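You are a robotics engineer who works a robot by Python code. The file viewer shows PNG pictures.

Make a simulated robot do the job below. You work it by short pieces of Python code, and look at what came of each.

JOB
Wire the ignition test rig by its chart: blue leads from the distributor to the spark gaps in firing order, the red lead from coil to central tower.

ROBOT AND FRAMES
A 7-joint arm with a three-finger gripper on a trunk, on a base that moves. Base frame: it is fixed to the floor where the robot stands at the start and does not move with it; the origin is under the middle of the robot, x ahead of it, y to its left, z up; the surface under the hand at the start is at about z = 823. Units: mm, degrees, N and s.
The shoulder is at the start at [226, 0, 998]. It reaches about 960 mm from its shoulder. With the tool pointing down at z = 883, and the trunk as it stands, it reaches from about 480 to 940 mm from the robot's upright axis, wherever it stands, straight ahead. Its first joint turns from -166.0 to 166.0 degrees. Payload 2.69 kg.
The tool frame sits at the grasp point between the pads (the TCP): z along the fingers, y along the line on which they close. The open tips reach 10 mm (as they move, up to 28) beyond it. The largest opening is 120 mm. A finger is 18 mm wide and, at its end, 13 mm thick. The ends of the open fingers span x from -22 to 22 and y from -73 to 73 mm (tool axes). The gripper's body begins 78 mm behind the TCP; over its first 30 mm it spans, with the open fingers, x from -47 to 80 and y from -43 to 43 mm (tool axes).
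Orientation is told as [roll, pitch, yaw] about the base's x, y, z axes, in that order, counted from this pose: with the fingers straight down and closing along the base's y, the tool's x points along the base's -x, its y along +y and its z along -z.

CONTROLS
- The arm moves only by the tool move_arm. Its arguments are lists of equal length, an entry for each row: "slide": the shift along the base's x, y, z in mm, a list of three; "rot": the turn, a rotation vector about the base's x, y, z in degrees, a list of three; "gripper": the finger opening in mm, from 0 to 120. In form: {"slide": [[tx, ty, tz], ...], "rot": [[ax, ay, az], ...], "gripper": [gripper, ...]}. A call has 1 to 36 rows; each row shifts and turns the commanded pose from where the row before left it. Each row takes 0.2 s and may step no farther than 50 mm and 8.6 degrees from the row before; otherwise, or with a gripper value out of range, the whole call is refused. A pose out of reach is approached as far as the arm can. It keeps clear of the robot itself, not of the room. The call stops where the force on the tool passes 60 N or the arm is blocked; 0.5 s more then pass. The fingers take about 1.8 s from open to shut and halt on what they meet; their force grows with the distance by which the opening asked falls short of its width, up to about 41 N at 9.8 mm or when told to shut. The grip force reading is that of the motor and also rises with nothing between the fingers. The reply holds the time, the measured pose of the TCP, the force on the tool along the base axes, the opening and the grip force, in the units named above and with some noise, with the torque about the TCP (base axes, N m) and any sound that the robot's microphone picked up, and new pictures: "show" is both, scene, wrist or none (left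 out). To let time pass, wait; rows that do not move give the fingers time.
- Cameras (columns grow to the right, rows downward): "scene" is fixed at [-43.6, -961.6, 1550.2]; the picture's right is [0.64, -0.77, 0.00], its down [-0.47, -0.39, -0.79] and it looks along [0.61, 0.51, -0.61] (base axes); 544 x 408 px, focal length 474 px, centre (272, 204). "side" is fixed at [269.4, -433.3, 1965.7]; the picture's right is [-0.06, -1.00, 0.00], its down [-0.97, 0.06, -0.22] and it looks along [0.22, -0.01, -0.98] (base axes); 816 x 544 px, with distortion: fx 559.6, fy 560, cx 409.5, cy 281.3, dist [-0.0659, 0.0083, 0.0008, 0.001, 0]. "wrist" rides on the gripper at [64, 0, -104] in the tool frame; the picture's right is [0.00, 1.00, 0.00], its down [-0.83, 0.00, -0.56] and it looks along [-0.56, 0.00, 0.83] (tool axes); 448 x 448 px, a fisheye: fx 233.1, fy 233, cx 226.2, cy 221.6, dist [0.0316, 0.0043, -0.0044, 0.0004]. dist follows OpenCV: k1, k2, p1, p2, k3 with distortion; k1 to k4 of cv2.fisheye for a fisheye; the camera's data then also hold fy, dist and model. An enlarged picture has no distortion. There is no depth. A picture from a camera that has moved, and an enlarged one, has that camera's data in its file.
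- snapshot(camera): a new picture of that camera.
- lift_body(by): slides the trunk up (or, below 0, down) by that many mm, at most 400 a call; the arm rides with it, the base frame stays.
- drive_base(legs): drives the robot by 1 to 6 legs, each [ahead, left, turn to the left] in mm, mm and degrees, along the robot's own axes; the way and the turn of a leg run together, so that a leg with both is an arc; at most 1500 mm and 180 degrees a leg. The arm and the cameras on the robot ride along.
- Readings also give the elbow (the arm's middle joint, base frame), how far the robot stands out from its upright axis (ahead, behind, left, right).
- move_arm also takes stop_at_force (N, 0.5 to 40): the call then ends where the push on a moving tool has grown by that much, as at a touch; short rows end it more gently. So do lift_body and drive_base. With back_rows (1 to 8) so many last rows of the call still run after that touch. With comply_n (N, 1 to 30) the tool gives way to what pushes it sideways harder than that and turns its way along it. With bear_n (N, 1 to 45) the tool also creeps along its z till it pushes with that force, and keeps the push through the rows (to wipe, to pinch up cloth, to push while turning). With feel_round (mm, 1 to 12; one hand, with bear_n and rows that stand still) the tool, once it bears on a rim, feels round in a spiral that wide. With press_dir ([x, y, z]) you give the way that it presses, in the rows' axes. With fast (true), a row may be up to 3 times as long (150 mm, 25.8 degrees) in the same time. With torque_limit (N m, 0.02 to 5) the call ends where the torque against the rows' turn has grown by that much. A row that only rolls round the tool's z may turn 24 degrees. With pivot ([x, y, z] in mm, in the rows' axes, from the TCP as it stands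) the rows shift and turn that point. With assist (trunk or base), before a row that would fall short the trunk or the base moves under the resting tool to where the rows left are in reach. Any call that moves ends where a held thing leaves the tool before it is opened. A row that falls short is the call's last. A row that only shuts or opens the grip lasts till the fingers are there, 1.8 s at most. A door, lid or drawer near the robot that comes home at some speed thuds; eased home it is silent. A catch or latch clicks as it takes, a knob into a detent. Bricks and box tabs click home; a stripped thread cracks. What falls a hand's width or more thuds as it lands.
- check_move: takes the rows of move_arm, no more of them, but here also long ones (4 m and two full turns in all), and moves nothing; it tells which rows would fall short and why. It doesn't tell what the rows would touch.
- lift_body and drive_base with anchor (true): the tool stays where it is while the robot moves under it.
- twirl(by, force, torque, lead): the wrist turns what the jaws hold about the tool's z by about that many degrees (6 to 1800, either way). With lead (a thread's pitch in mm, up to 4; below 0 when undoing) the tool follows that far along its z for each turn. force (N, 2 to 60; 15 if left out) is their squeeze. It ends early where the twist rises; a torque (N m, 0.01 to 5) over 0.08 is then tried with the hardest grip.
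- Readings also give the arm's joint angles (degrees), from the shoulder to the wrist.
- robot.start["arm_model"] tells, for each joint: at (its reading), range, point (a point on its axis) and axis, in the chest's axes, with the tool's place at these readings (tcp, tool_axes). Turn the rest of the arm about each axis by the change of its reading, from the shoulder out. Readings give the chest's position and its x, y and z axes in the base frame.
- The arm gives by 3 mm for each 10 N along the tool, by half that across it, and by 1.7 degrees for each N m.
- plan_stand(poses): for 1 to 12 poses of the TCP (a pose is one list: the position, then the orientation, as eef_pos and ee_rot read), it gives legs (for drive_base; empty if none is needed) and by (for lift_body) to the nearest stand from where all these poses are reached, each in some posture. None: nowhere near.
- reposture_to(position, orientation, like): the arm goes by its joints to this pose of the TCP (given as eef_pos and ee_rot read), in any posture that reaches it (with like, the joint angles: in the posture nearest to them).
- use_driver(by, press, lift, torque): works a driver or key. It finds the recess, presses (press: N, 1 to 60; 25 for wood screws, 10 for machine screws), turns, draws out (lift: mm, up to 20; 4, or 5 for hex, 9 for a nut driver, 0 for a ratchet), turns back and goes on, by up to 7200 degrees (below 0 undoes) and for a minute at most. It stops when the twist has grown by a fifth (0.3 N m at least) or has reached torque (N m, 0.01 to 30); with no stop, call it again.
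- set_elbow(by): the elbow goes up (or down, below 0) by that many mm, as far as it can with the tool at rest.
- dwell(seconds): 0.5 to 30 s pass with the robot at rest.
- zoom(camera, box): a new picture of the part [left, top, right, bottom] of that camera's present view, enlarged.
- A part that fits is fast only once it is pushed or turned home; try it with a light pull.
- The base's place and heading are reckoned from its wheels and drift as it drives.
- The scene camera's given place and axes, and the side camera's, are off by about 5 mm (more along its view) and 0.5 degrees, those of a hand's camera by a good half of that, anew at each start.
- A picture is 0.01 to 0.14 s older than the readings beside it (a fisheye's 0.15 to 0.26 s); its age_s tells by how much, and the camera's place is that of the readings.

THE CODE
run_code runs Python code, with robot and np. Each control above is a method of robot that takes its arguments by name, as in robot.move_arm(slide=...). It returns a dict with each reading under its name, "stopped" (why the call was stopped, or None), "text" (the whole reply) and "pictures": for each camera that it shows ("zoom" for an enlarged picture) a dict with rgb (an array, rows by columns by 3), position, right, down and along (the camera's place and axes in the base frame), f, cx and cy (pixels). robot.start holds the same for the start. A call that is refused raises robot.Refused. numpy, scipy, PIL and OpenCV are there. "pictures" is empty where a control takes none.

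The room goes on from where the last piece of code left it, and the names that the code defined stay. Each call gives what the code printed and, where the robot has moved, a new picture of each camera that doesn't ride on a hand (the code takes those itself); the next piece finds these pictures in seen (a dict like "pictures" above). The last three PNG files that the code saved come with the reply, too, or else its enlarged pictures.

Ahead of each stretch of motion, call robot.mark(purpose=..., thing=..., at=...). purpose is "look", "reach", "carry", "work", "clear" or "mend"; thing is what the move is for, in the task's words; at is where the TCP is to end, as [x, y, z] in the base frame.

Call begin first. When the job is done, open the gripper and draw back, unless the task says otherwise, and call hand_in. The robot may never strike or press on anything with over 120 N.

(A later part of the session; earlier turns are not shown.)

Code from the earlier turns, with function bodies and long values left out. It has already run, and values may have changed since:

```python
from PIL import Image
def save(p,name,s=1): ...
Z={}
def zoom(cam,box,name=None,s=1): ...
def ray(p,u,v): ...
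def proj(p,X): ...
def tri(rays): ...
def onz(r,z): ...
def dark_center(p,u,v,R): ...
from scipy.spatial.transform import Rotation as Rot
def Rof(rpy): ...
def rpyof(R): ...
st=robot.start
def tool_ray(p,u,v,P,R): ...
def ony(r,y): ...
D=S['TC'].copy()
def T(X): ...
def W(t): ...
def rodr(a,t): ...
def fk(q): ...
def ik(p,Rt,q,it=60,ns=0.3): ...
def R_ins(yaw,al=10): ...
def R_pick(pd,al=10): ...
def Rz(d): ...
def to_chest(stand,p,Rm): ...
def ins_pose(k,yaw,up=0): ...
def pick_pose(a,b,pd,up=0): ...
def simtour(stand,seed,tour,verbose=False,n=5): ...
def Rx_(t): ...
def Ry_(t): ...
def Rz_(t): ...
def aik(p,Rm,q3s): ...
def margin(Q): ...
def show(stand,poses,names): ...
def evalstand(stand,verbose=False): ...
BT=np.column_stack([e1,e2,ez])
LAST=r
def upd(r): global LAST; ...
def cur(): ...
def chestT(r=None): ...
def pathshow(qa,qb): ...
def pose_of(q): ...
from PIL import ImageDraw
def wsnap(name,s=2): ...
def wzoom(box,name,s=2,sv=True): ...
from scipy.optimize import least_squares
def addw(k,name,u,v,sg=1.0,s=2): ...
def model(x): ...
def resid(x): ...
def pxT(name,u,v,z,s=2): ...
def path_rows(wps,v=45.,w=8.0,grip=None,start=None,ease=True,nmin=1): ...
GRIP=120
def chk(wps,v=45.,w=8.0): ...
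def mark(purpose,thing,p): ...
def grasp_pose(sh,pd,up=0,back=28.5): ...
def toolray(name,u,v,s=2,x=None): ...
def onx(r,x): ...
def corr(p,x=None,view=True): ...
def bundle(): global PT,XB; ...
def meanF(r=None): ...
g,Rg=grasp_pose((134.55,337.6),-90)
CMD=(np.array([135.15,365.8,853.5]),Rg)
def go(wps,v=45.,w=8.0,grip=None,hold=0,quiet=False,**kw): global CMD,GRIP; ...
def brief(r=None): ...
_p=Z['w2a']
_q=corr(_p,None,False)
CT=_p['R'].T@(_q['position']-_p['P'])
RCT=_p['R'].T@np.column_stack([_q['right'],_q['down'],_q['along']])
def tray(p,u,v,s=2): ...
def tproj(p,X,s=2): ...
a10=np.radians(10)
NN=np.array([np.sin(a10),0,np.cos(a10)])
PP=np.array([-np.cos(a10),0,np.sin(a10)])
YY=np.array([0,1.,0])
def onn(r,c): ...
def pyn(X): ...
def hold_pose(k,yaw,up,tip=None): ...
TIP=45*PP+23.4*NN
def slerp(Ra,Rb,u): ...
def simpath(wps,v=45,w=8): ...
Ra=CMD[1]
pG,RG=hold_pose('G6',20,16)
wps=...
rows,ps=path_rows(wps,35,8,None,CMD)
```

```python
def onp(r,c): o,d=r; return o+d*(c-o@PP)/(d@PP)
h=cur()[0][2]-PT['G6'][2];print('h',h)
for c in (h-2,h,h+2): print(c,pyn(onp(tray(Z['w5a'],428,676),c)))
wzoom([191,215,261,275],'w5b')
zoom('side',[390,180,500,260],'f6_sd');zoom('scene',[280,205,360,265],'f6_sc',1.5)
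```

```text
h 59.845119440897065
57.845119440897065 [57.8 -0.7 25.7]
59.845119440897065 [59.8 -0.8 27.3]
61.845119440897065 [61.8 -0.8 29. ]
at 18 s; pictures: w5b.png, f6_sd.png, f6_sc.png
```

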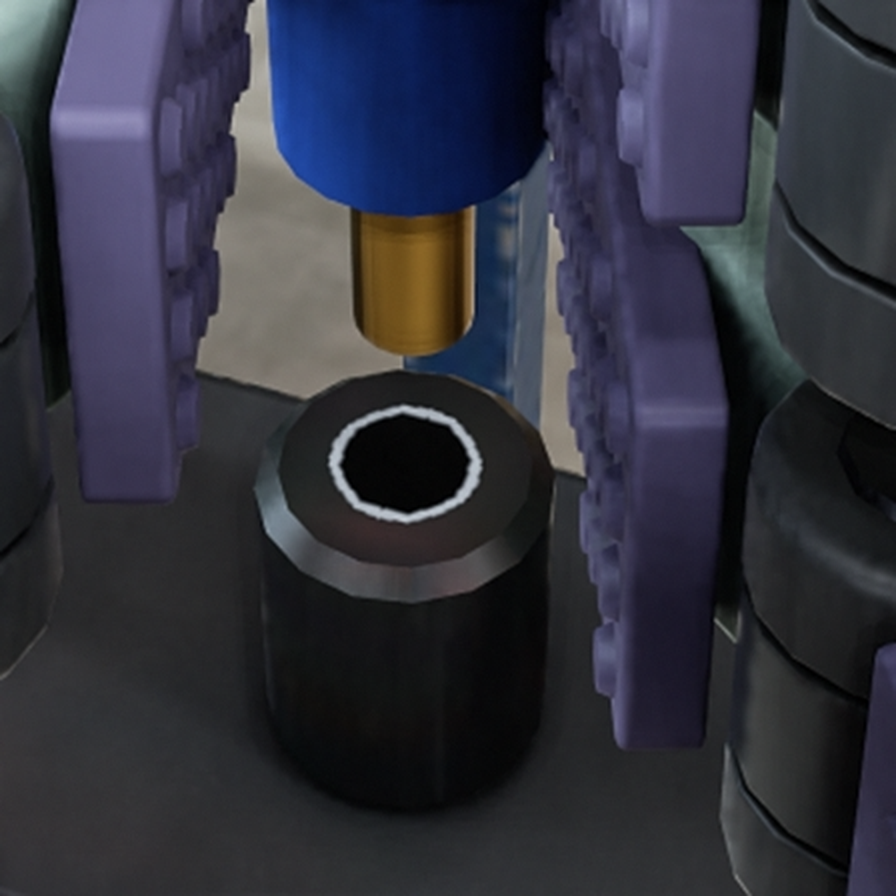

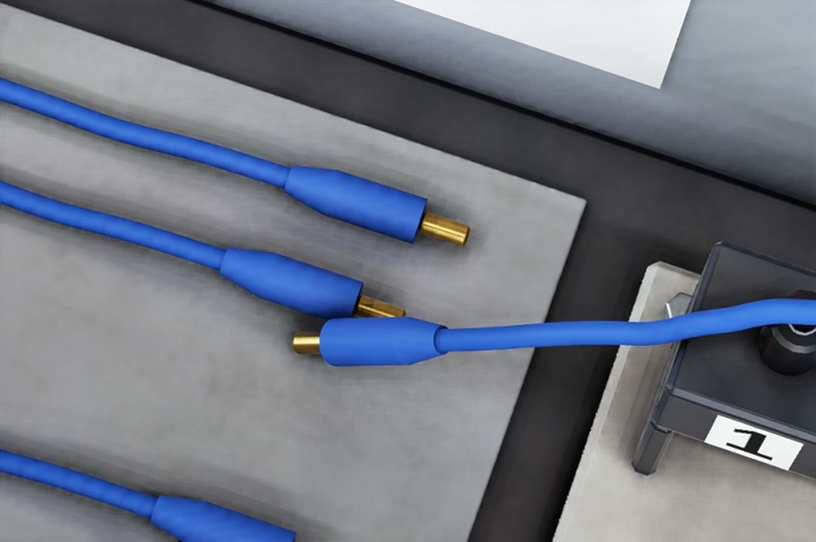

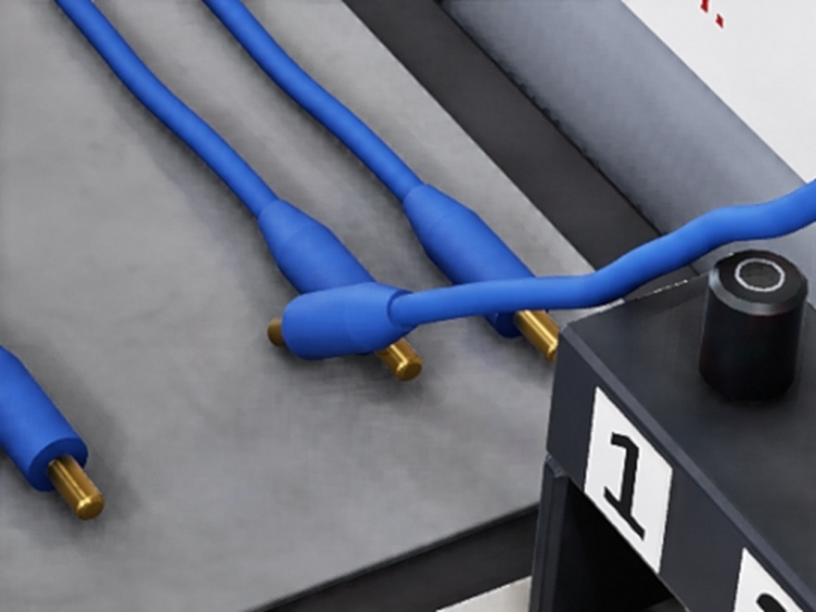

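```python
def fzoom(cam,X,hw,name,s=1):
    base=dict(st['pictures'][cam]);base['cam']=cam
    u,v=proj(corr(base),W(X));H,Wd=base['rgb'].shape[:2];hh=hw*H/Wd
    u=np.clip(u,hw,Wd-hw);v=np.clip(v,hh,H-hh)
    p=zoom(cam,[int(u-hw),int(v-hh),int(u+hw),int(v+hh)],name,s);p['cam']=cam;return p
fzoom('side',PT['G6']+[0,0,35],45,'h_sd');fzoom('scene',PT['G6']+[0,0,35],45,'h_sc',1.5)
Pc,Rc_=cur()
for nm,s in(('h_sd',1),('h_sc',1.5)):
    q=corr(Z[nm]);print(nm,[(k,((proj(q,W(X))+.5)*s-.5).round().tolist()) for k,X in(('rear',Pc+Rc_@(-17*PP+23.4*NN)),('tip',Pc+Rc_@TIP),('G6',PT['G6']),('G5',PT['G5']),('G7',PT['G7']))])
```

```text
h_sd [('rear', [500.0, 225.0]), ('tip', [378.0, 299.0]), ('G6', [344.0, 316.0]), ('G5', [119.0, 240.0]), ('G7', [571.0, 393.0])]
h_sc [('rear', [480.0, 147.0]), ('tip', [394.0, 390.0]), ('G6', [367.0, 441.0]), ('G5', [173.0, 243.0]), ('G7', [579.0, 658.0])]
at 18 s; pictures: h_sd.png, h_sc.png
```

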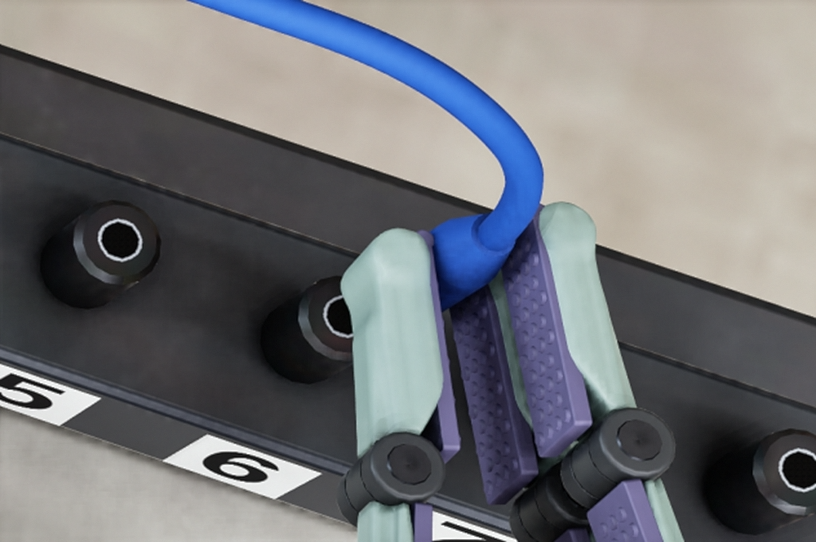

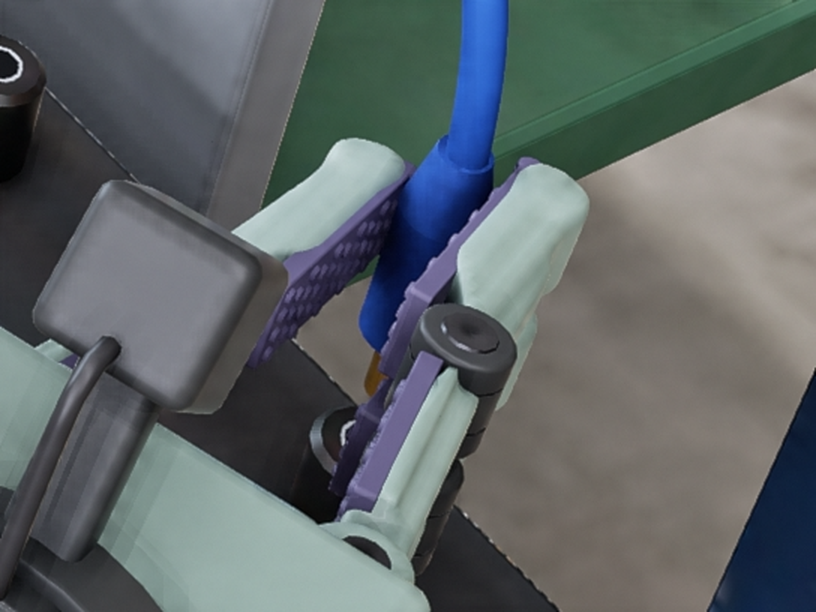

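```python
def triT(obs):
    X,e=tri([ray(corr(Z[n]),(u+.5)/s-.5,(v+.5)/s-.5) for n,u,v,s in obs]);return T(X),e
X,e=triT([('h_sd',493,234,1),('h_sc',466,155,1.5)]);print(X,e,'pred',Pc+Rc_@(-17*PP+23.4*NN),'G6',PT['G6'])
hh=Rc_@NN;print('along',(PT['G6']-X)@hh,'lat',(PT['G6']-X)@Rc_[:,1],'height',X[2]-PT['G6'][2])
print('pad corner',triT([('h_sd',541,207,1),('h_sc',526,159,1.5)]),Pc+Rc_@[22,7.5,27],triT([('h_sd',428,232,1),('h_sc',411,166,1.5)]),Pc+Rc_@[9,-7.5,27])
p=Z['w5b']
for c in (55,57,60):
    a,b=[onp(tray(p,u,464),c) for u in(329,483)];print(c,pyn((a+b)/2),np.linalg.norm(a-b),np.linalg.norm(onp(tray(p,255,487),c+2)-onp(tray(p,556,487),c+2)))
p=Z['w1b'];print('ring G1',np.linalg.norm(pxT('w1b',406,354,944.8)-pxT('w1b',510,354,944.8)),np.linalg.norm(pxT('h_sd',97,240,944.8,1)-pxT('h_sd',143,240,944.8,1)))
print('free tip',triT([('f6_sd',294,342,1),('f6_sc',269,331,1.5)]) if Z['f6_sd'].setdefault('cam','side') and Z['f6_sc'].setdefault('cam','scene') else 0,triT([('f6_sd',440,340,1),('f6_sc',402,308,1.5)]))
```

```text
[ 187.6  -20.5 1020.3] [0.1, 0.1] pred [ 189.5  -21.  1021.7] G6 [188.9 -19.8 944.9]
along 1.4841798587553492 lat -0.37860642000185885 height 75.42023439581874
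pad corner (array([ 194.7,  -26.9, 1022.5]), [0.83, 0.83]) [ 198.7  -25.6 1021.7] (array([ 187.8,  -11.7, 1008.7]), [0.36, 0.36]) [ 191.4  -12.3 1008.9]
55 [55.  -0.7 23.1] 9.312079202655271 18.333273598004688
57 [57.  -0.7 24.8] 9.448784363239975 18.598519688391615
60 [60.  -0.7 27.3] 9.653842104117029 18.996388823972005
ring G1 9.591730411513563 9.904659029443284
free tip (array([166.9, 372.8, 824.2]), [0.49, 0.49]) (array([171.2, 327.9, 864.7]), [0.31, 0.31])
at 18 s; pictures: none, as the robot has not moved
```

```python
hh=CMD[1]@NN;yy=CMD[1][:,1]
p1=CMD[0]+2.2*hh-0.6*yy
go([(p1+[0,0,-8],None),(p1+[0,0,-21],None)],v=2.5,stop_at_force=4,hold=2)
wzoom([191,215,261,275],'w6b')
```

```text
t 21.1 T [167.8 -26.8 987.3] F [ 0.5 -0.1  0.6] open 14.9 40.4 q [45, 71, -59, 76, -64, 51, -49] el [-358, 33, 901] stop stopped in row 11: the force on the tool changed by as much as was asked; the commanded pose now lies on the row's line, as far along as the tool got
    stopped in row 11: the force on the tool changed by as much as was asked; the commanded pose now lies on the row's line, as far along as the tool got
    meas-cmd [0. 0. 0.] [0. 0. 0.]
at 21 s; pictures: scene, side, w6b.png
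```

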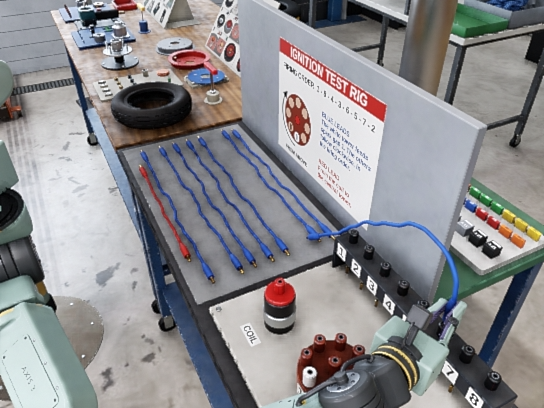

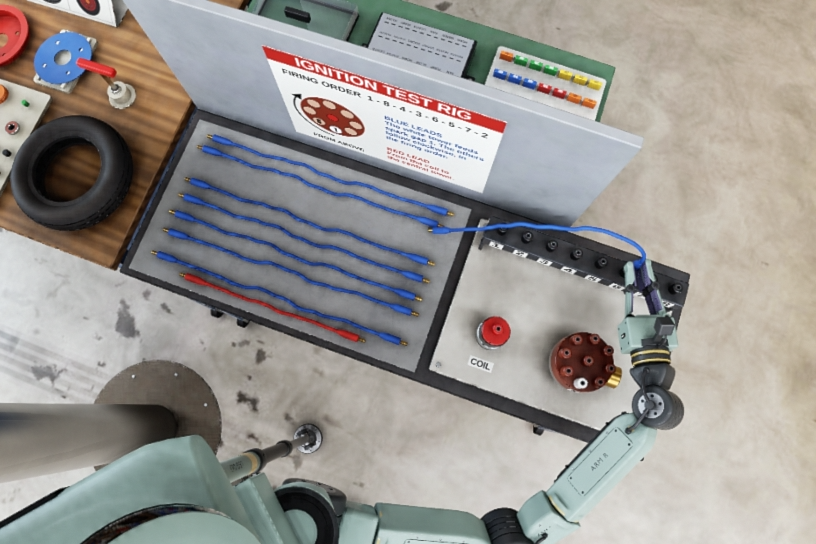

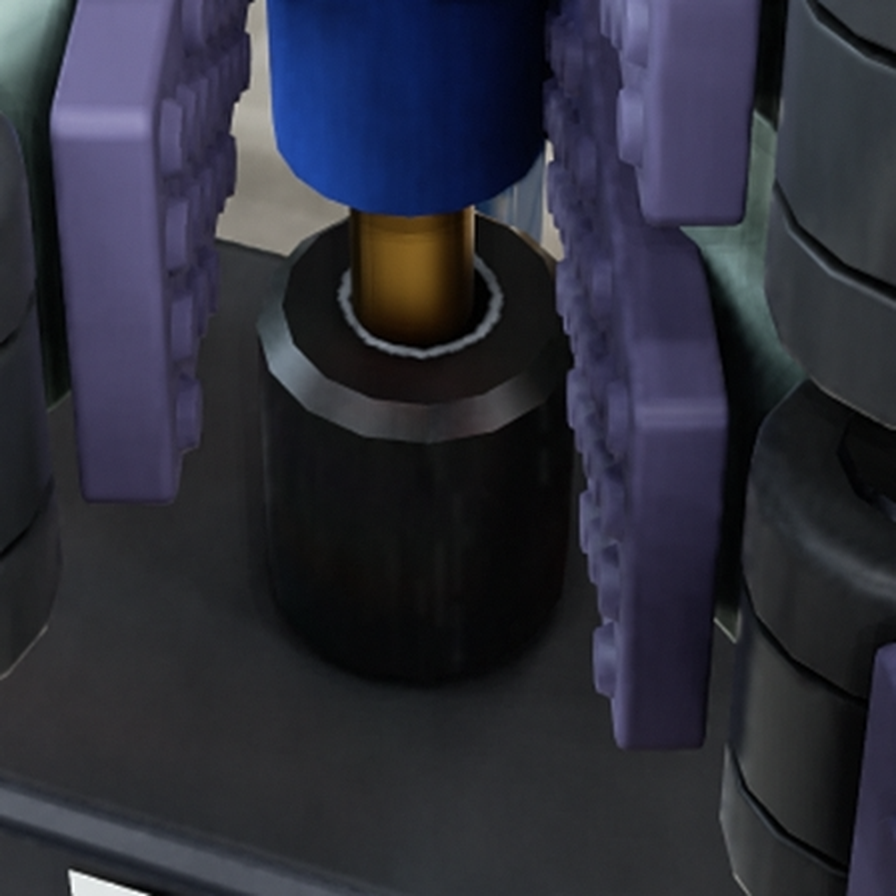

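```python
go([(CMD[0]+0.3*yy+[0,0,-17],None)],v=2.5,stop_at_force=20,hold=2)
print(LAST['torque'])
wzoom([191,215,261,275],'w7b')
```

```text
t 23.2 T [168.9 -27.3 976.3] F [ 2.1 -0.5 10.8] open 14.9 41.1 q [45, 69, -59, 76, -64, 50, -51] el [-358, 40, 887] stop None
    meas-cmd [ 1.  -0.2  6. ] [ 0.1 -1.  -0.2]
[-0.07, -0.36, -0.05]
at 23 s; pictures: scene, side, w7b.png
```

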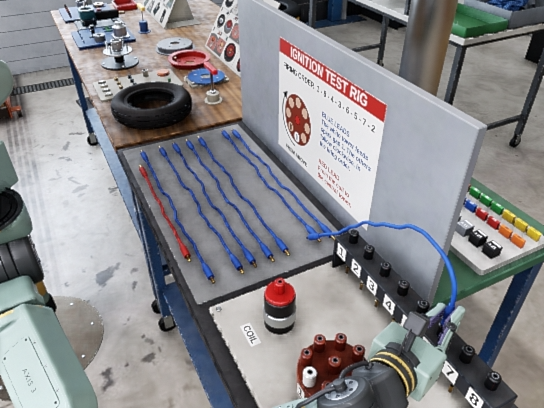

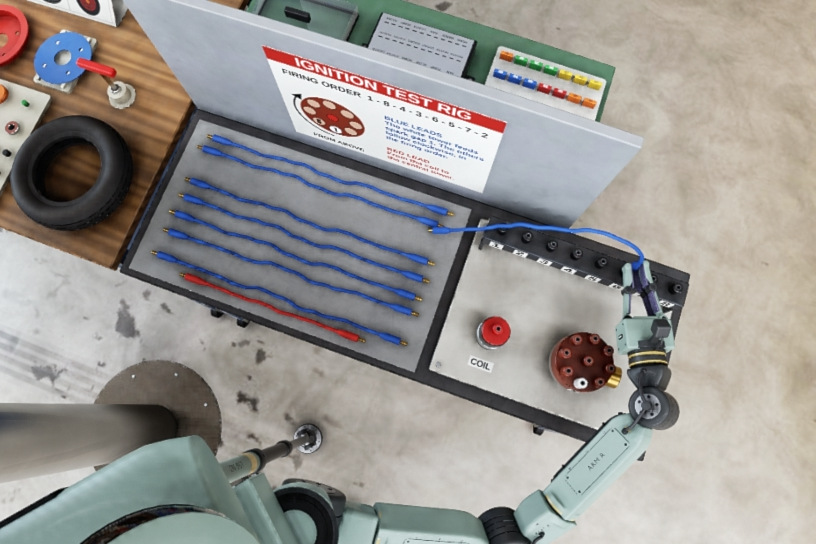

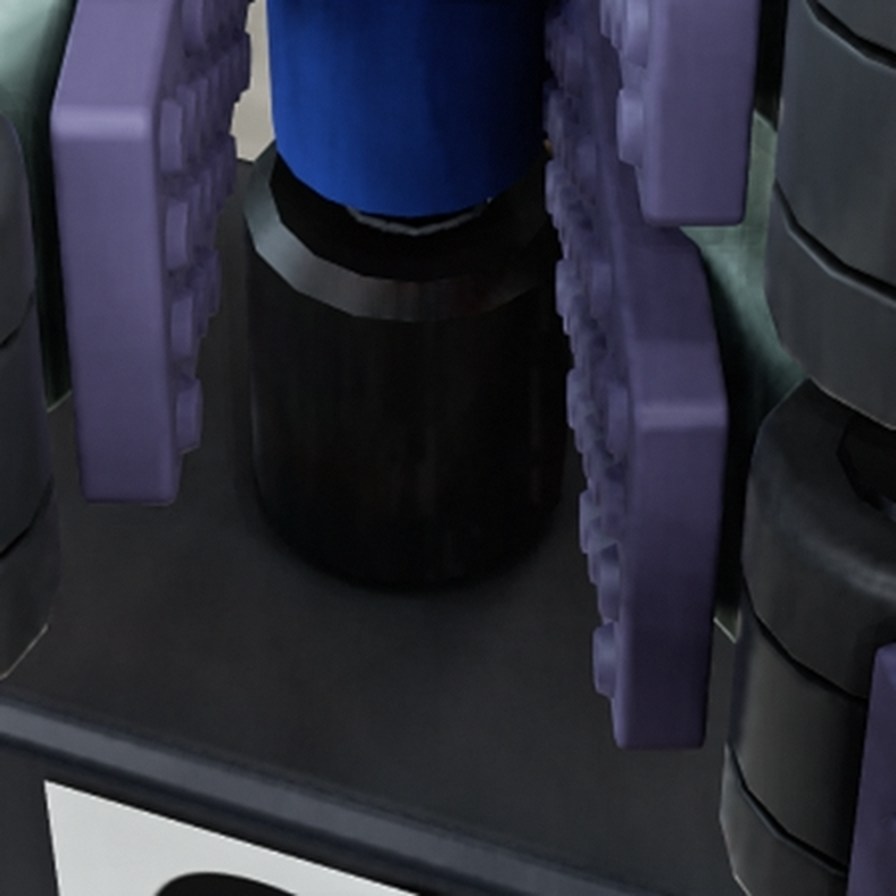

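```python
def sock_p(p,u,v,n=23.4,dn=0):
    return pyn(onn(tray(p,u,v),n+dn))
print('ring near edge',sock_p(Z['w7b'],415,233,23.4,-4.7),'shoulder near edge',sock_p(Z['w7b'],412,215,23.4,-7.4),'prev ring',sock_p(Z['w6b'],421,357,23.4,-4.7),sock_p(Z['w6b'],421,295))
go([(CMD[0]+[0,0,-9],None)],v=1.5,stop_at_force=14,hold=2)
print(LAST['torque'])
wzoom([191,215,261,275],'w8b')
```

```text
ring near edge [30.5  0.  18.7] shoulder near edge [26.4 -0.1 16. ] prev ring [40.4  0.3 18.7] [40.4  0.3 23.4]
t 25.2 T [167.3 -28.7 971.7] F [ 3.8 -2.4 17.8] open 14.6 41.0 q [45, 69, -59, 77, -64, 50, -52] el [-357, 39, 884] stop None
    heard: snap
    meas-cmd [-0.6 -1.6 10.4] [ 0.2 -1.5 -0.4]
[-0.1, -0.43, -0.12]
at 25 s; pictures: scene, side, w8b.png
```

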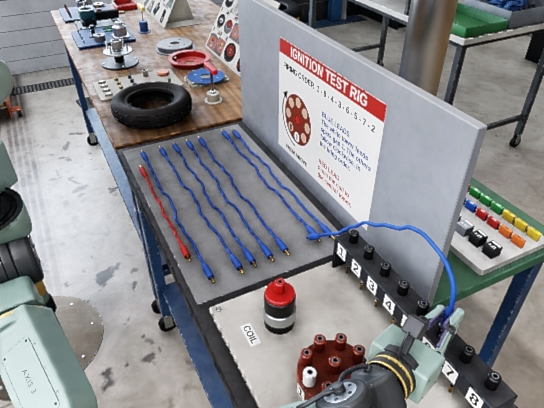

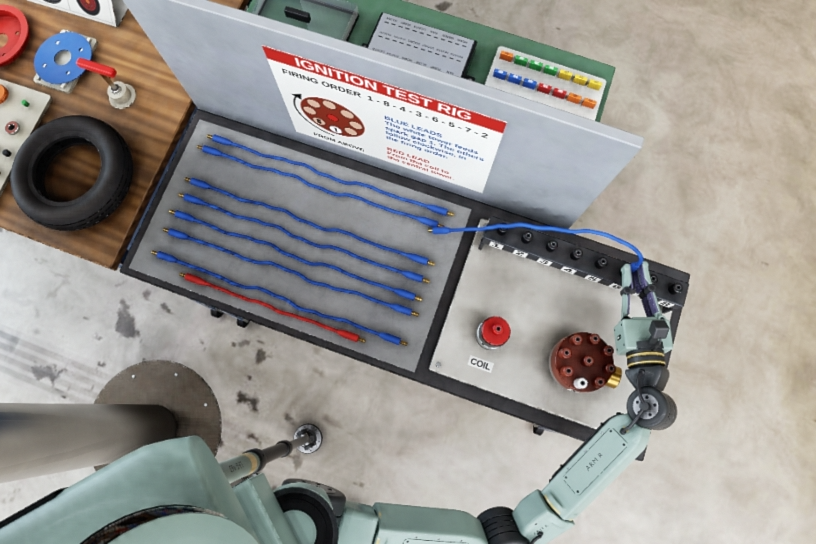

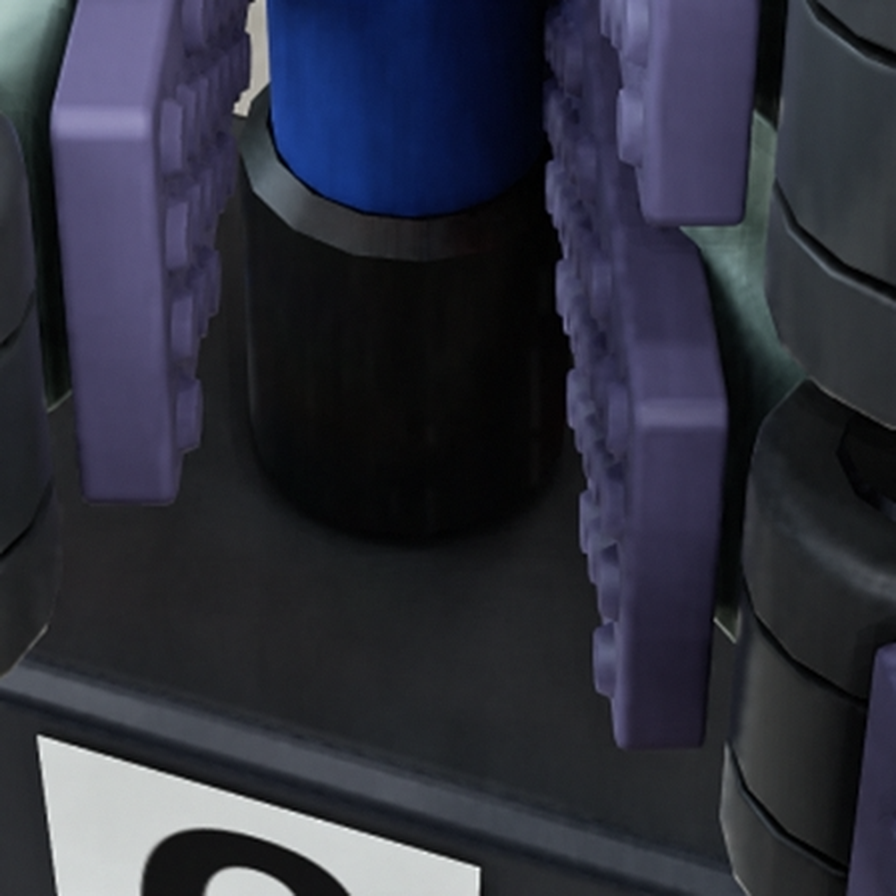

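```python
mark('work','light pull on the plug in spark gap 6',cur()[0])
go([(CMD[0]+[0,0,13],None)],v=5,hold=3)
wzoom([191,215,261,275],'w9b',1)
zoom('side',[390,180,500,260],'f6_sd')['cam']='side';zoom('scene',[280,205,360,265],'f6_sc',1.5)['cam']='scene'
```

```text
t 26.5 T [168.5 -28.  973. ] F [ 1.4 -1.2 -2.9] open 14.6 40.8 q [45, 70, -59, 76, -64, 51, -50] el [-358, 37, 891] stop None
    meas-cmd [ 0.6 -0.9 -1.3] [-0.   0.1 -0.1]
at 27 s; pictures: scene, side, w9b.png, f6_sd.png, f6_sc.png
```

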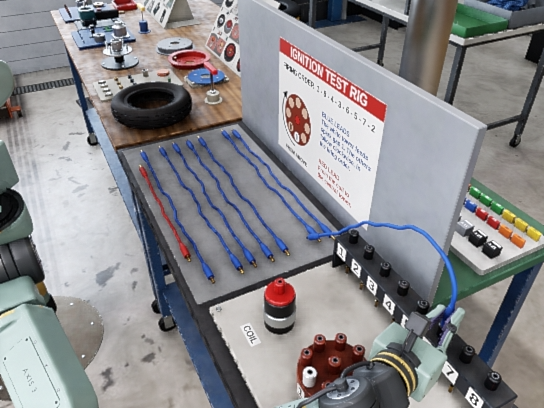

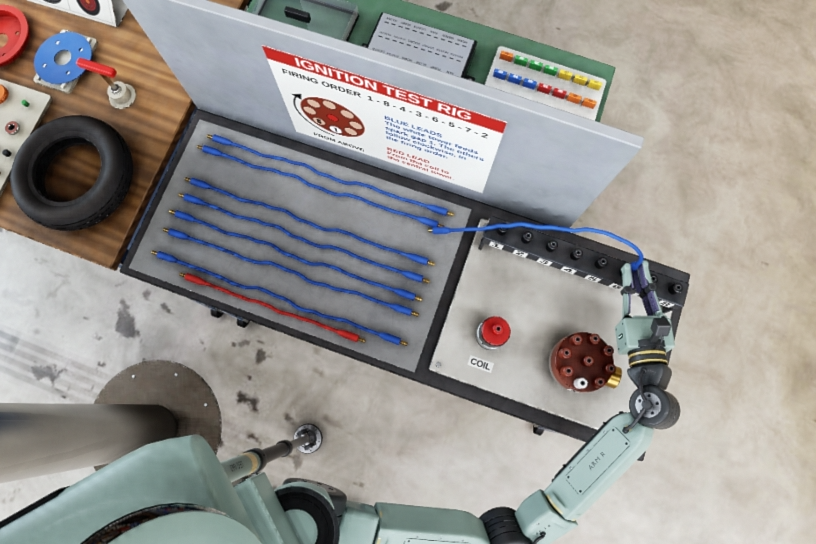

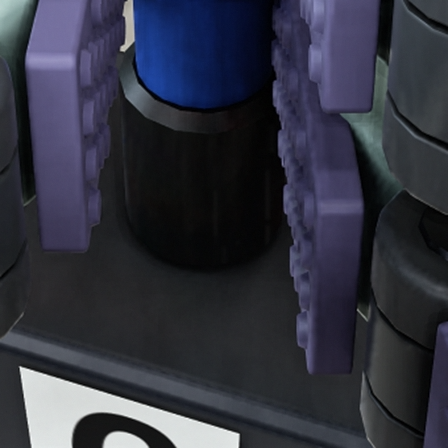

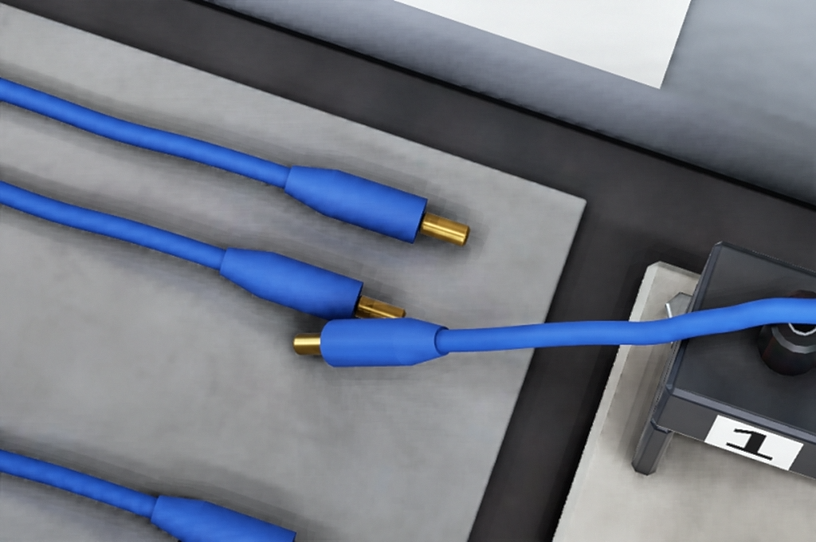

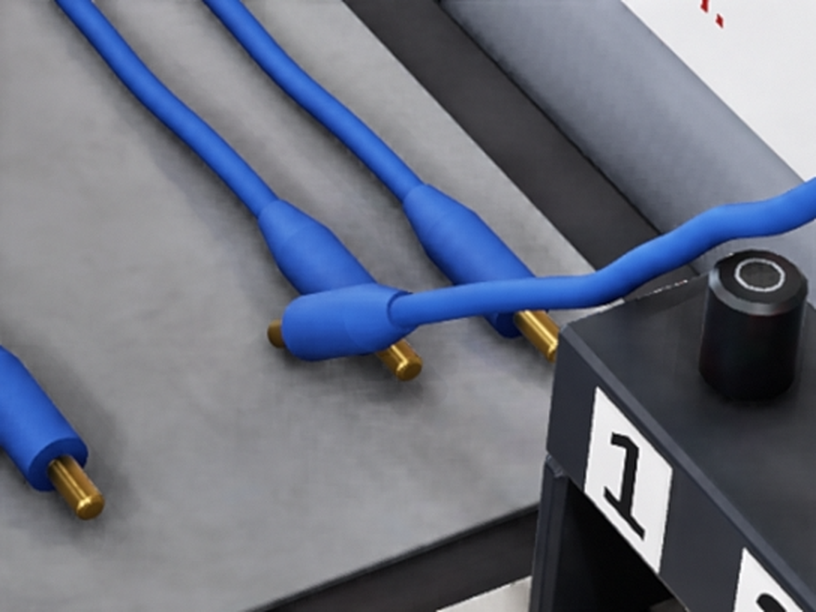

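```python
from scipy import ndimage as ni
def bluemask(rgb):
    a=rgb.astype(int);return (a[...,2]>a[...,0]+45)&(a[...,2]>a[...,1]+25)&(a[...,2]>70)
a=zoom('side',[410,170,680,330],'c_sd');a['cam']='side';b=zoom('scene',[290,180,490,330],'c_sc',1.5);b['cam']='scene'
ma,mb=bluemask(a['rgb']),bluemask(b['rgb'])
da=ni.distance_transform_edt(ma);db=ni.distance_transform_edt(mb)
def projs(p,X):
    d=(X@BT.T+[D[0],D[1],0])-p['position'];z=d@p['along']
    return p['cx']+p['f']*(d@p['right'])/z,p['cy']+p['f']*(d@p['down'])/z
qa_,qb_=corr(a),corr(b)
cl=[]
for y in list(range(320,-10,-20))+[-10,-16]:
    g=np.mgrid[140:260:1.,0:1,850:1180:1.].reshape(3,-1).T;g[:,1]=y
    u,v=projs(qa_,g);s1=ni.map_coordinates(da,[v,u],order=1);u,v=projs(qb_,g);s2=ni.map_coordinates(db,[v,u],order=1)
    s=np.minimum(s1,s2);i=np.argmax(s+0.2*(s1+s2)*(s>0));cl.append(g[i]);print(g[i],round(s[i],1),end='; ')
cl=np.array(cl);print(np.linalg.norm(np.diff(np.vstack([[171,328,865],cl,[189,-20,990]]),axis=0),axis=1).sum())
import importlib;print([(m,bool(importlib.util.find_spec(m))) for m in('numba','jax','torch','matplotlib','skimage')])
```

```text
[172. 320. 872.] 4.9; [173. 300. 895.] 6.0; [177. 280. 905.] 4.9; [180. 260. 927.] 4.9; [183. 240. 952.] 5.3; [185. 220. 971.] 5.5; [187. 200. 992.] 5.0; [ 187.  180. 1002.] 5.7; [ 187.  160. 1017.] 6.0; [ 188.  140. 1029.] 5.9; [ 189.  120. 1039.] 6.0; [ 192.  100. 1056.] 6.0; [ 194.   80. 1062.] 6.0; [ 194.   60. 1063.] 6.1; [ 194.   40. 1059.] 6.2; [ 142.   20. 1119.] 6.6; [ 193.    0. 1038.] 6.4; [ 191.  -10. 1026.] 6.9; [190. -16. 978.] 8.5; 620.0448915737094
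[('numba', False), ('jax', False), ('torch', False), ('matplotlib', False), ('skimage', False)]
at 27 s; pictures: c_sd.png, c_sc.png
```

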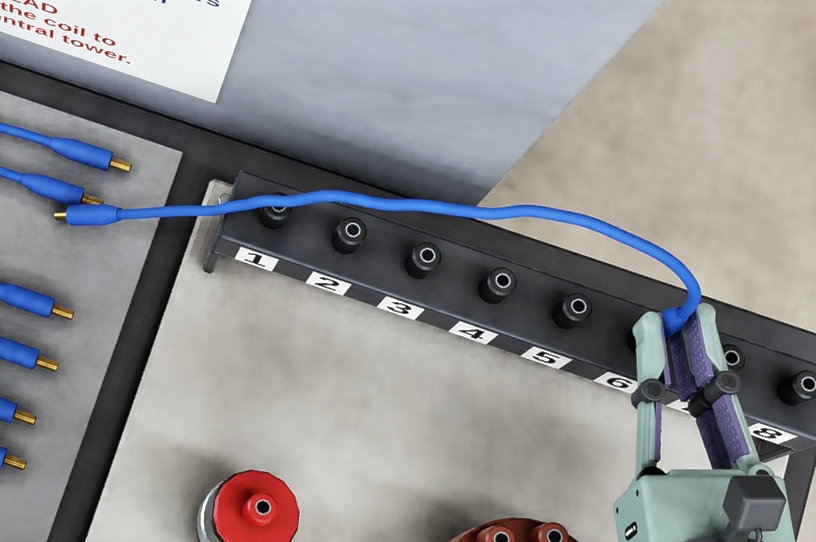

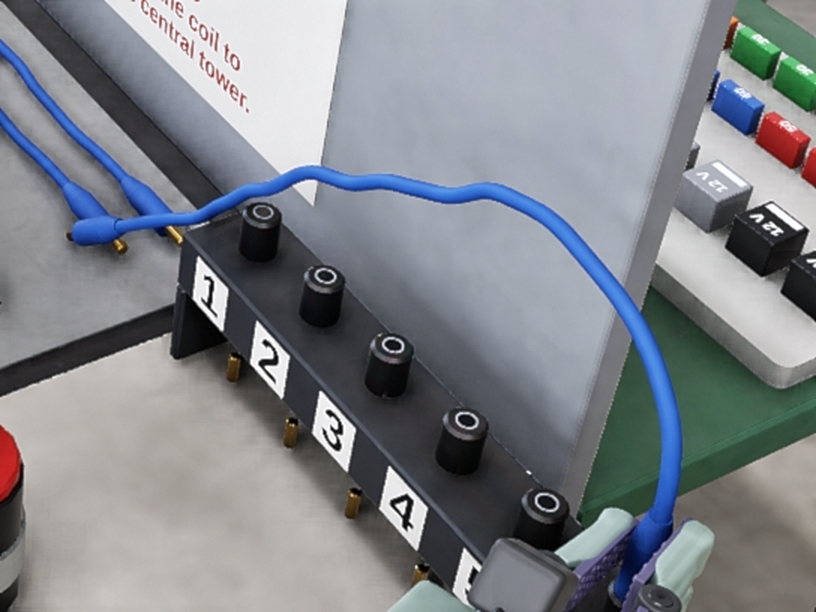

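```python
from scipy.optimize import minimize
cl=np.delete(cl,[15,18],0)
Lc=np.linalg.norm(np.diff(np.vstack([[171,328,865],cl,[189,-20,990]]),axis=0),axis=1).sum();print('len',Lc)
def planar(c,mp,L=Lc,n=24):
    l=L/n
    def pts(th):
        d=np.c_[np.cos(th),np.sin(th)]*np.r_[[l]*n,61][:,None];return np.vstack([[-20,990],[-20,990]+np.cumsum(d,0)])
    def E(th):
        p=pts(th);k=np.diff(np.r_[np.pi/2,th]);wt=np.r_[2,[1]*(n-1),2]
        return (0.5*c**3*(wt*k**2).sum()/l+l*(0.5*(p[:-2,1]+p[1:-1,1])).sum()+mp*(p[-2,1]+p[-1,1])/2+20*(p[-1,1]-825)**2)/1e4
    r=minimize(E,np.linspace(1.4,-0.9,n+1),method='BFGS');return pts(r.x),r.x
for c in(100,130,160,200):
    for mp in(100,300):
        p,th=planar(c,mp);print(c,mp,'peak',p[p[:,1].argmax()].round(),'tip',p[-1].round(),'pitch',np.degrees(th[-1]).round(),'z@200',np.interp(200,p[:,0],p[:,1]).round())
```

```text
len 461.9140629416757
100 100 peak [  22. 1019.] tip [347. 821.] pitch 28.0 z@200 783.0
100 300 peak [   3. 1018.] tip [326. 816.] pitch 36.0 z@200 765.0
130 100 peak [  31. 1039.] tip [403. 821.] pitch -11.0 z@200 909.0
130 300 peak [  32. 1036.] tip [394. 817.] pitch -3.0 z@200 883.0
160 100 peak [  59. 1058.] tip [383. 822.] pitch -38.0 z@200 983.0
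160 300 peak [  61. 1054.] tip [385. 817.] pitch -34.0 z@200 970.0
200 100 peak [  71. 1071.] tip [352. 825.] pitch -54.0 z@200 1013.0
200 300 peak [  72. 1069.] tip [353. 820.] pitch -52.0 z@200 1007.0
at 27 s; pictures: none, as the robot has not moved
```

```python
from scipy.spatial import ConvexHull
def bluem(rgb):
    a=ni.gaussian_filter(rgb.astype(float),(0.7,0.7,0));return np.minimum(a[...,2]-2.0*a[...,0]-12,a[...,2]-1.35*a[...,1]-5)
def redm(rgb):
    a=ni.gaussian_filter(rgb.astype(float),(0.7,0.7,0));return np.minimum(a[...,0]-2.2*a[...,1]-12,a[...,0]-2.2*a[...,2]-12)
def goldm(rgb):
    a=ni.gaussian_filter(rgb.astype(float),(0.7,0.7,0));return np.minimum(np.minimum(a[...,0]-1.45*a[...,2]-6,a[...,1]-1.15*a[...,2]-4),a[...,1]-0.5*a[...,0])
def sdf(m): return ni.distance_transform_edt(~m)-ni.distance_transform_edt(m)+np.where(m,.5,-.5)
BODY=[(0,7.35),(31,7.35),(45.5,4.4)];PIN=[(0,3.3),(-15,3.3),(-16,2.4)]
def circ(sh,d,prof,n=36):
    a=np.cross(d,[0.31,0.52,0.8]);a/=np.linalg.norm(a);b=np.cross(d,a);t=np.linspace(0,2*np.pi,n,endpoint=False)
    return np.vstack([sh-s*d+r*(np.cos(t)[:,None]*a+np.sin(t)[:,None]*b) for s,r in prof])
class View:
    def __init__(s,p,frame='T',col='blue'):
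        s.p=p
        if frame=='T':
            q=corr(p);s.o=T(q['position']);s.R=BT.T@np.column_stack([q['right'],q['down'],q['along']])
        else: s.o=CT;s.R=RCT
        s.mb=(bluem if col=='blue' else redm)(p['rgb'])>0;s.mg=ni.binary_fill_holes(ni.binary_closing(goldm(p['rgb'])>0,iterations=3))&~s.mb
        s.mb=ni.binary_fill_holes(s.mb) if False else s.mb
        s.sb=sdf(s.mb);s.sg=sdf(s.mg)
    def pr(s,X):
        d=(np.atleast_2d(X)-s.o)@s.R;return np.c_[s.p['cx']+s.p['f']*d[:,0]/d[:,2],s.p['cy']+s.p['f']*d[:,1]/d[:,2]]
    def scale(s,X): return s.p['f']/((X-s.o)@s.R[:,2])
def hullpts(uv,n):
    h=ConvexHull(uv).vertices;h=np.r_[h,h[0]];L=np.r_[0,np.cumsum(np.linalg.norm(np.diff(uv[h],axis=0),axis=1))]
    t=(np.arange(n)+.5)/n*L[-1];i=np.searchsorted(L,t)-1;return h[i],h[i+1],((t-L[i])/(L[i+1]-L[i]))[:,None]
def fitplug(views,sh,d,prior=None,name=None,bias=None):
    """sh: shoulder centre, d: pin direction. prior(sh,d)->residuals"""
    sh=np.array(sh,float);d=np.array(d,float)/np.linalg.norm(d)
    for it,fs in enumerate((1.5,0.7,0.3,0.15,0.12)):
        a=np.cross(d,[0.31,0.52,0.8]);a/=np.linalg.norm(a);b=np.cross(d,a);sel=[]
        for V in views:
            ub=V.pr(circ(sh,d,BODY));up=V.pr(circ(sh,d,PIN));hb=ConvexHull(ub);k=V.scale(sh)
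            i,j,w=hullpts(ub,90);pt=ub[i]*(1-w)+ub[j]*w
            cab=V.pr(np.array([sh-s*d for s in(45.5,48,52,56)]));ok=np.linalg.norm(pt[:,None]-cab,axis=2).min(1)>4.6*k
            hp=ConvexHull(up)
            if (V.o-sh)@d>0: ok&=(pt@hp.equations[:,:2].T+hp.equations[:,2]).max(1)>0.5*k
            H,Wd=V.mb.shape;ins=lambda q:(q[:,0]>2)&(q[:,0]<Wd-3)&(q[:,1]>2)&(q[:,1]<H-3)
            ok&=ins(pt)
            i2,j2,w2=hullpts(up,50);pt=up[i2]*(1-w2)+up[j2]*w2;ok2=((pt@hb.equations[:,:2].T+hb.equations[:,2]).max(1)>0.7*k)&ins(pt)
            sel.append((i[ok],j[ok],w[ok],i2[ok2],j2[ok2],w2[ok2],k))
        def un(x):
            dd=d+(a*x[3]+b*x[4])/30;return sh+x[:3],dd/np.linalg.norm(dd)
        def f(x):
            s_,d_=un(x);out=[]
            for V,(i,j,w,i2,j2,w2,k) in zip(views,sel):
                ub=V.pr(circ(s_,d_,BODY));up=V.pr(circ(s_,d_,PIN))
                pt=ub[i]*(1-w)+ub[j]*w;out.append(ni.map_coordinates(V.sb,pt.T[::-1],order=1,mode='nearest')/k)
                pt=up[i2]*(1-w2)+up[j2]*w2;out.append(ni.map_coordinates(V.sg,pt.T[::-1],order=1,mode='nearest')/k)
            if prior: out.append(np.array(prior(s_,d_))*fs)
            return np.concatenate(out)
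        r=least_squares(f,np.zeros(5)+1e-3,loss='cauchy',f_scale=fs,diff_step=None,jac='3-point',x_scale=1.0);sh,d=un(r.x)
    if name:
        ims=[]
        for V in views:
            c=V.pr(sh-14*d)[0];hw=42*V.scale(sh);S_=400/(2*hw)
            im=Image.fromarray(V.p['rgb']).transform((400,400),Image.AFFINE,(1/S_,0,c[0]+.5-hw,0,1/S_,c[1]+.5-hw),Image.BICUBIC);dr=ImageDraw.Draw(im)
            for prof in(BODY,PIN):
                uv=V.pr(circ(sh,d,prof));h=ConvexHull(uv).vertices;dr.line([tuple((uv[i]-c+hw)*S_) for i in np.r_[h,h[0]]],fill=(0,255,0))
            ims.append(np.array(im))
        Image.fromarray(np.hstack(ims)).save(name+'.png')
    return sh,d,float(np.median(np.abs(r.fun))),float((np.abs(r.fun)<0.4).mean())
tp=np.array([166.9,372.8,824.2]);re=np.array([171.2,327.9,864.7]);d=(tp-re)/np.linalg.norm(tp-re)
F6=fitplug([View(Z['f6_sd']),View(Z['f6_sc'])],tp-16*d,d,name='fit1');print(F6[0],F6[1].round(3).tolist(),F6[2:])
PYN=np.array([PP,YY,NN])
for nm in('w4a','w5a'):
    F=fitplug([View(Z[nm],'tool')],27*PP+23.4*NN,PP,prior=lambda s,d:[(d@NN)/0.03,(s@NN-23.4)/5],name='fit_'+nm);print(nm,pyn(F[0]),np.degrees(PYN@F[1])[1:],F[2:],'tip',pyn(F[0]+16*F[1]))
```

```text
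[168.6 359.8 834.2] [-0.051, 0.729, -0.682] (0.200887211551533, 0.7360406091370558)
w4a [28.7 -0.3 25.7] [0.3 0.2] (0.08865136657648437, 0.8807339449541285) tip [44.7 -0.2 25.7]
w5a [30.3 -0.4 27.1] [ 0.1 -2.2] (0.08722903702630652, 0.7727272727272727) tip [46.3 -0.4 26.5]
at 27 s; pictures: fit1.png, fit_w4a.png, fit_w5a.png
```

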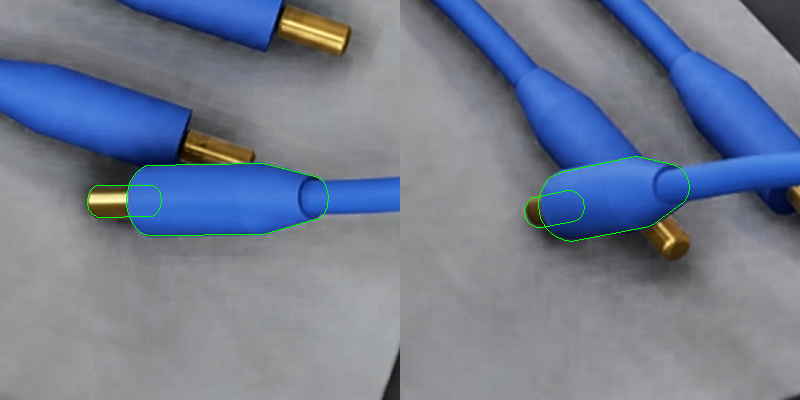

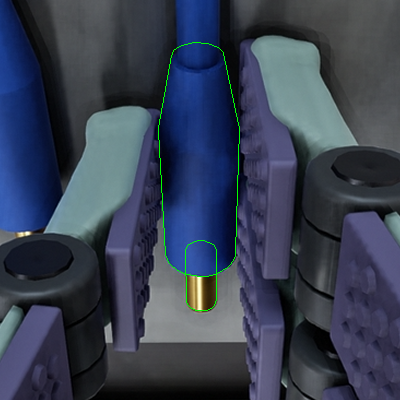

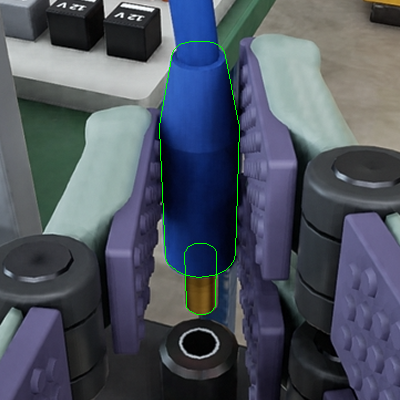

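```python
def edges(V,pts,nrm,rng=2.5):
    if not hasattr(V,'im'): V.im=ni.gaussian_filter(V.p['rgb'].astype(float),(0.6,0.6,0))
    t=np.arange(-rng-.5,rng+.51,0.25);tg=np.c_[-nrm[:,1],nrm[:,0]];G=0
    for o in(-1,0,1):
        q=pts[:,None]+t[None,:,None]*nrm[:,None]+o*tg[:,None]
        G=G+np.stack([ni.map_coordinates(V.im[...,c],[q[...,1],q[...,0]],order=1,mode='nearest') for c in range(3)],-1)/3
    g=np.linalg.norm(G[:,4:]-G[:,:-4],axis=2);tt=t[2:-2];i=g.argmax(1);ok=(i>0)&(i<len(tt)-1)&(g.max(1)>7)
    wgt=np.clip(g-0.6*g.max(1,keepdims=True),0,None)*(np.abs(tt[None]-tt[i][:,None])<1.6)
    return pts+nrm*((wgt*tt).sum(1)/(wgt.sum(1)+1e-9))[:,None],ok,g.max(1)
def plug_edges(V,sh,d,rng):
    ub=V.pr(circ(sh,d,BODY));up=V.pr(circ(sh,d,PIN));hb=ConvexHull(ub);k=V.scale(sh);H,Wd=V.mb.shape;out=[]
    for which,uv,n in((0,ub,140),(1,up,80)):
        i,j,w=hullpts(uv,n);pt=uv[i]*(1-w)+uv[j]*w;tg=uv[j]-uv[i];tg/=np.linalg.norm(tg,axis=1)[:,None];nr=np.c_[tg[:,1],-tg[:,0]]
        ok=(pt[:,0]>4)&(pt[:,0]<Wd-5)&(pt[:,1]>4)&(pt[:,1]<H-5)
        if which==0: ok&=np.linalg.norm(pt[:,None]-V.pr(np.array([sh-s*d for s in(45.5,48,52,56)])),axis=2).min(1)>5.2*k
        else: ok&=(pt@hb.equations[:,:2].T+hb.equations[:,2]).max(1)>0.8*k
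        if which==0 and (V.o-sh)@d>0:
            hp=ConvexHull(up);ok&=(pt@hp.equations[:,:2].T+hp.equations[:,2]).max(1)>0.5*k
        e,o2,g=edges(V,pt,nr,rng);ok&=o2
        out.append((which,i[ok],j[ok],w[ok],nr[ok],e[ok],np.clip(g[ok]/25,0.3,1)))
    return out,k
def edge_res(V,E,sh,d):
    out,k=E;uvs=[V.pr(circ(sh,d,BODY)),V.pr(circ(sh,d,PIN))]
    return np.concatenate([((uvs[wh][i]*(1-w)+uvs[wh][j]*w-e)*nr).sum(1)*g/k for wh,i,j,w,nr,e,g in out])
def refine(views,sh,d,prior=None):
    for rng in(3,2.5,2):
        a=np.cross(d,[0.31,0.52,0.8]);a/=np.linalg.norm(a);b=np.cross(d,a);Es=[plug_edges(V,sh,d,rng) for V in views]
        def un(x):
            dd=d+(a*x[3]+b*x[4])/30;return sh+x[:3],dd/np.linalg.norm(dd)
        f=lambda x:np.concatenate([edge_res(V,E,*un(x)) for V,E in zip(views,Es)]+([np.array(prior(*un(x)))*0.1] if prior else []))
        r=least_squares(f,np.zeros(5),loss='cauchy',f_scale=0.1,jac='3-point');sh,d=un(r.x)
    return sh,d,float(np.median(np.abs(r.fun)))
VS={nm:View(Z[nm],'tool') for nm in('w4a','w5a','w5b')}
sh=26.4*PP+23.4*NN-0.2*YY;d=PP.copy();dims=np.array([7.2,31,45,4.3,3.25,15.5])
def setdims(m):
    global BODY,PIN
    BODY=[(0,m[0]),(m[1],m[0]),(m[2],m[3])];PIN=[(0,m[4]),(-m[5]+1,m[4]),(-m[5],m[4]-0.9)]
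x=np.r_[26.4,-0.2,0.,dims]
for it in range(5):
    setdims(x[3:]);un=lambda x:(x[0]*PP+x[1]*YY+23.4*NN,(PP+x[2]*YY)/np.hypot(1,x[2]))
    Es={nm:plug_edges(V,*un(x),3.5 if it<3 else 2) for nm,V in VS.items()}
    def f(y):
        setdims(y[3:]);return np.concatenate([edge_res(VS[nm],Es[nm],*un(y)) for nm in VS]+[(y[3:]-dims)*0.05])
    r=least_squares(f,x,loss='cauchy',f_scale=0.1,jac='3-point');x=r.x
setdims(x[3:]);np.set_printoptions(precision=2);print(x,np.median(np.abs(r.fun)))
pri=lambda s,d:[(d@NN)/0.02,(s@NN-23.4)/5]
for nm in VS:
    F=fitplug([VS[nm]],28*PP+24*NN,PP,prior=pri);F=refine([VS[nm]],*F[:2],prior=pri);print(nm,pyn(F[0]),np.degrees(PYN@F[1])[1:],F[2])
def fithole(p,pp,n0,y0=0,r=3.85,rng=6,free=False,near=False):
    """hole centre in the hand's (p,y,n) axes, socket top at distance pp"""
    V=View(p,'tool');g=ni.gaussian_filter(p['rgb'].astype(float).mean(2),0.6);t=np.linspace(0,2*np.pi,48,endpoint=False)
    cs=np.cos(t)[:,None]*YY+np.sin(t)[:,None]*NN
    if near: cs=cs[np.sin(t)<0.3]
    def sc(y,n,q=pp):
        c=q*PP+y*YY+n*NN;s=lambda rr:ni.map_coordinates(g,V.pr(c+rr*cs).T[::-1],order=1,mode='nearest')
        a=np.sqrt(s(r+0.45));b=np.sqrt(np.maximum(s(r-0.6),s(r-1.0)) if near else np.maximum(s(r-0.6),s(r*.4)));return np.sort(a-b)[:int(len(a)*0.85)].mean()
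    best=max((sc(y,n),y,n) for y in np.arange(y0-rng,y0+rng,0.35) for n in np.arange(n0-rng*1.5,n0+rng*1.5,0.35))
    c=pp*PP+best[1]*YY+best[2]*NN;rr=r
    for it in range(3):
        pt=V.pr(c+rr*cs);nr=V.pr(c+(rr+.1)*cs)-pt;nr/=np.linalg.norm(nr,axis=1)[:,None];k=V.scale(c)
        e,ok,gg=edges(V,pt,nr,0.42*k)
        f=lambda x:np.r_[((V.pr(c+x[0]*YY+x[1]*NN+(rr+x[2])*cs)-e)*nr).sum(1)[ok]/k,x[2]*(3 if near else 0.01)]
        x=least_squares(f,np.zeros(3),loss='cauchy',f_scale=0.15).x;c=c+x[0]*YY+x[1]*NN;rr+=x[2]
    return pyn(c),round(rr,3),round(best[0],2)
for nm in('w5a','w5b'): print(fithole(Z[nm],58.5,24))
print(fithole(Z['w6b'],40.6,24,near=True))
```

```text
[26.43 -0.22  0.    7.41 29.75 42.48  4.69  3.46 16.14] 0.04436314481352603
w4a [26.39 -0.24 23.47] [0.23 0.71] 0.04618512731058479
w5a [26.33 -0.22 23.33] [ 0.23 -0.16] 0.03736510367367863
w5b [26.35 -0.2  23.23] [ 0.22 -0.08] 0.011257648025466908
(array([58.5 , -0.84, 26.3 ]), np.float64(3.898), np.float64(9.62))
(array([58.5 , -0.77, 26.17]), np.float64(3.956), np.float64(10.86))
(array([40.6 ,  0.24, 23.54]), np.float64(4.052), np.float64(5.6))
at 27 s; pictures: none, as the robot has not moved
```

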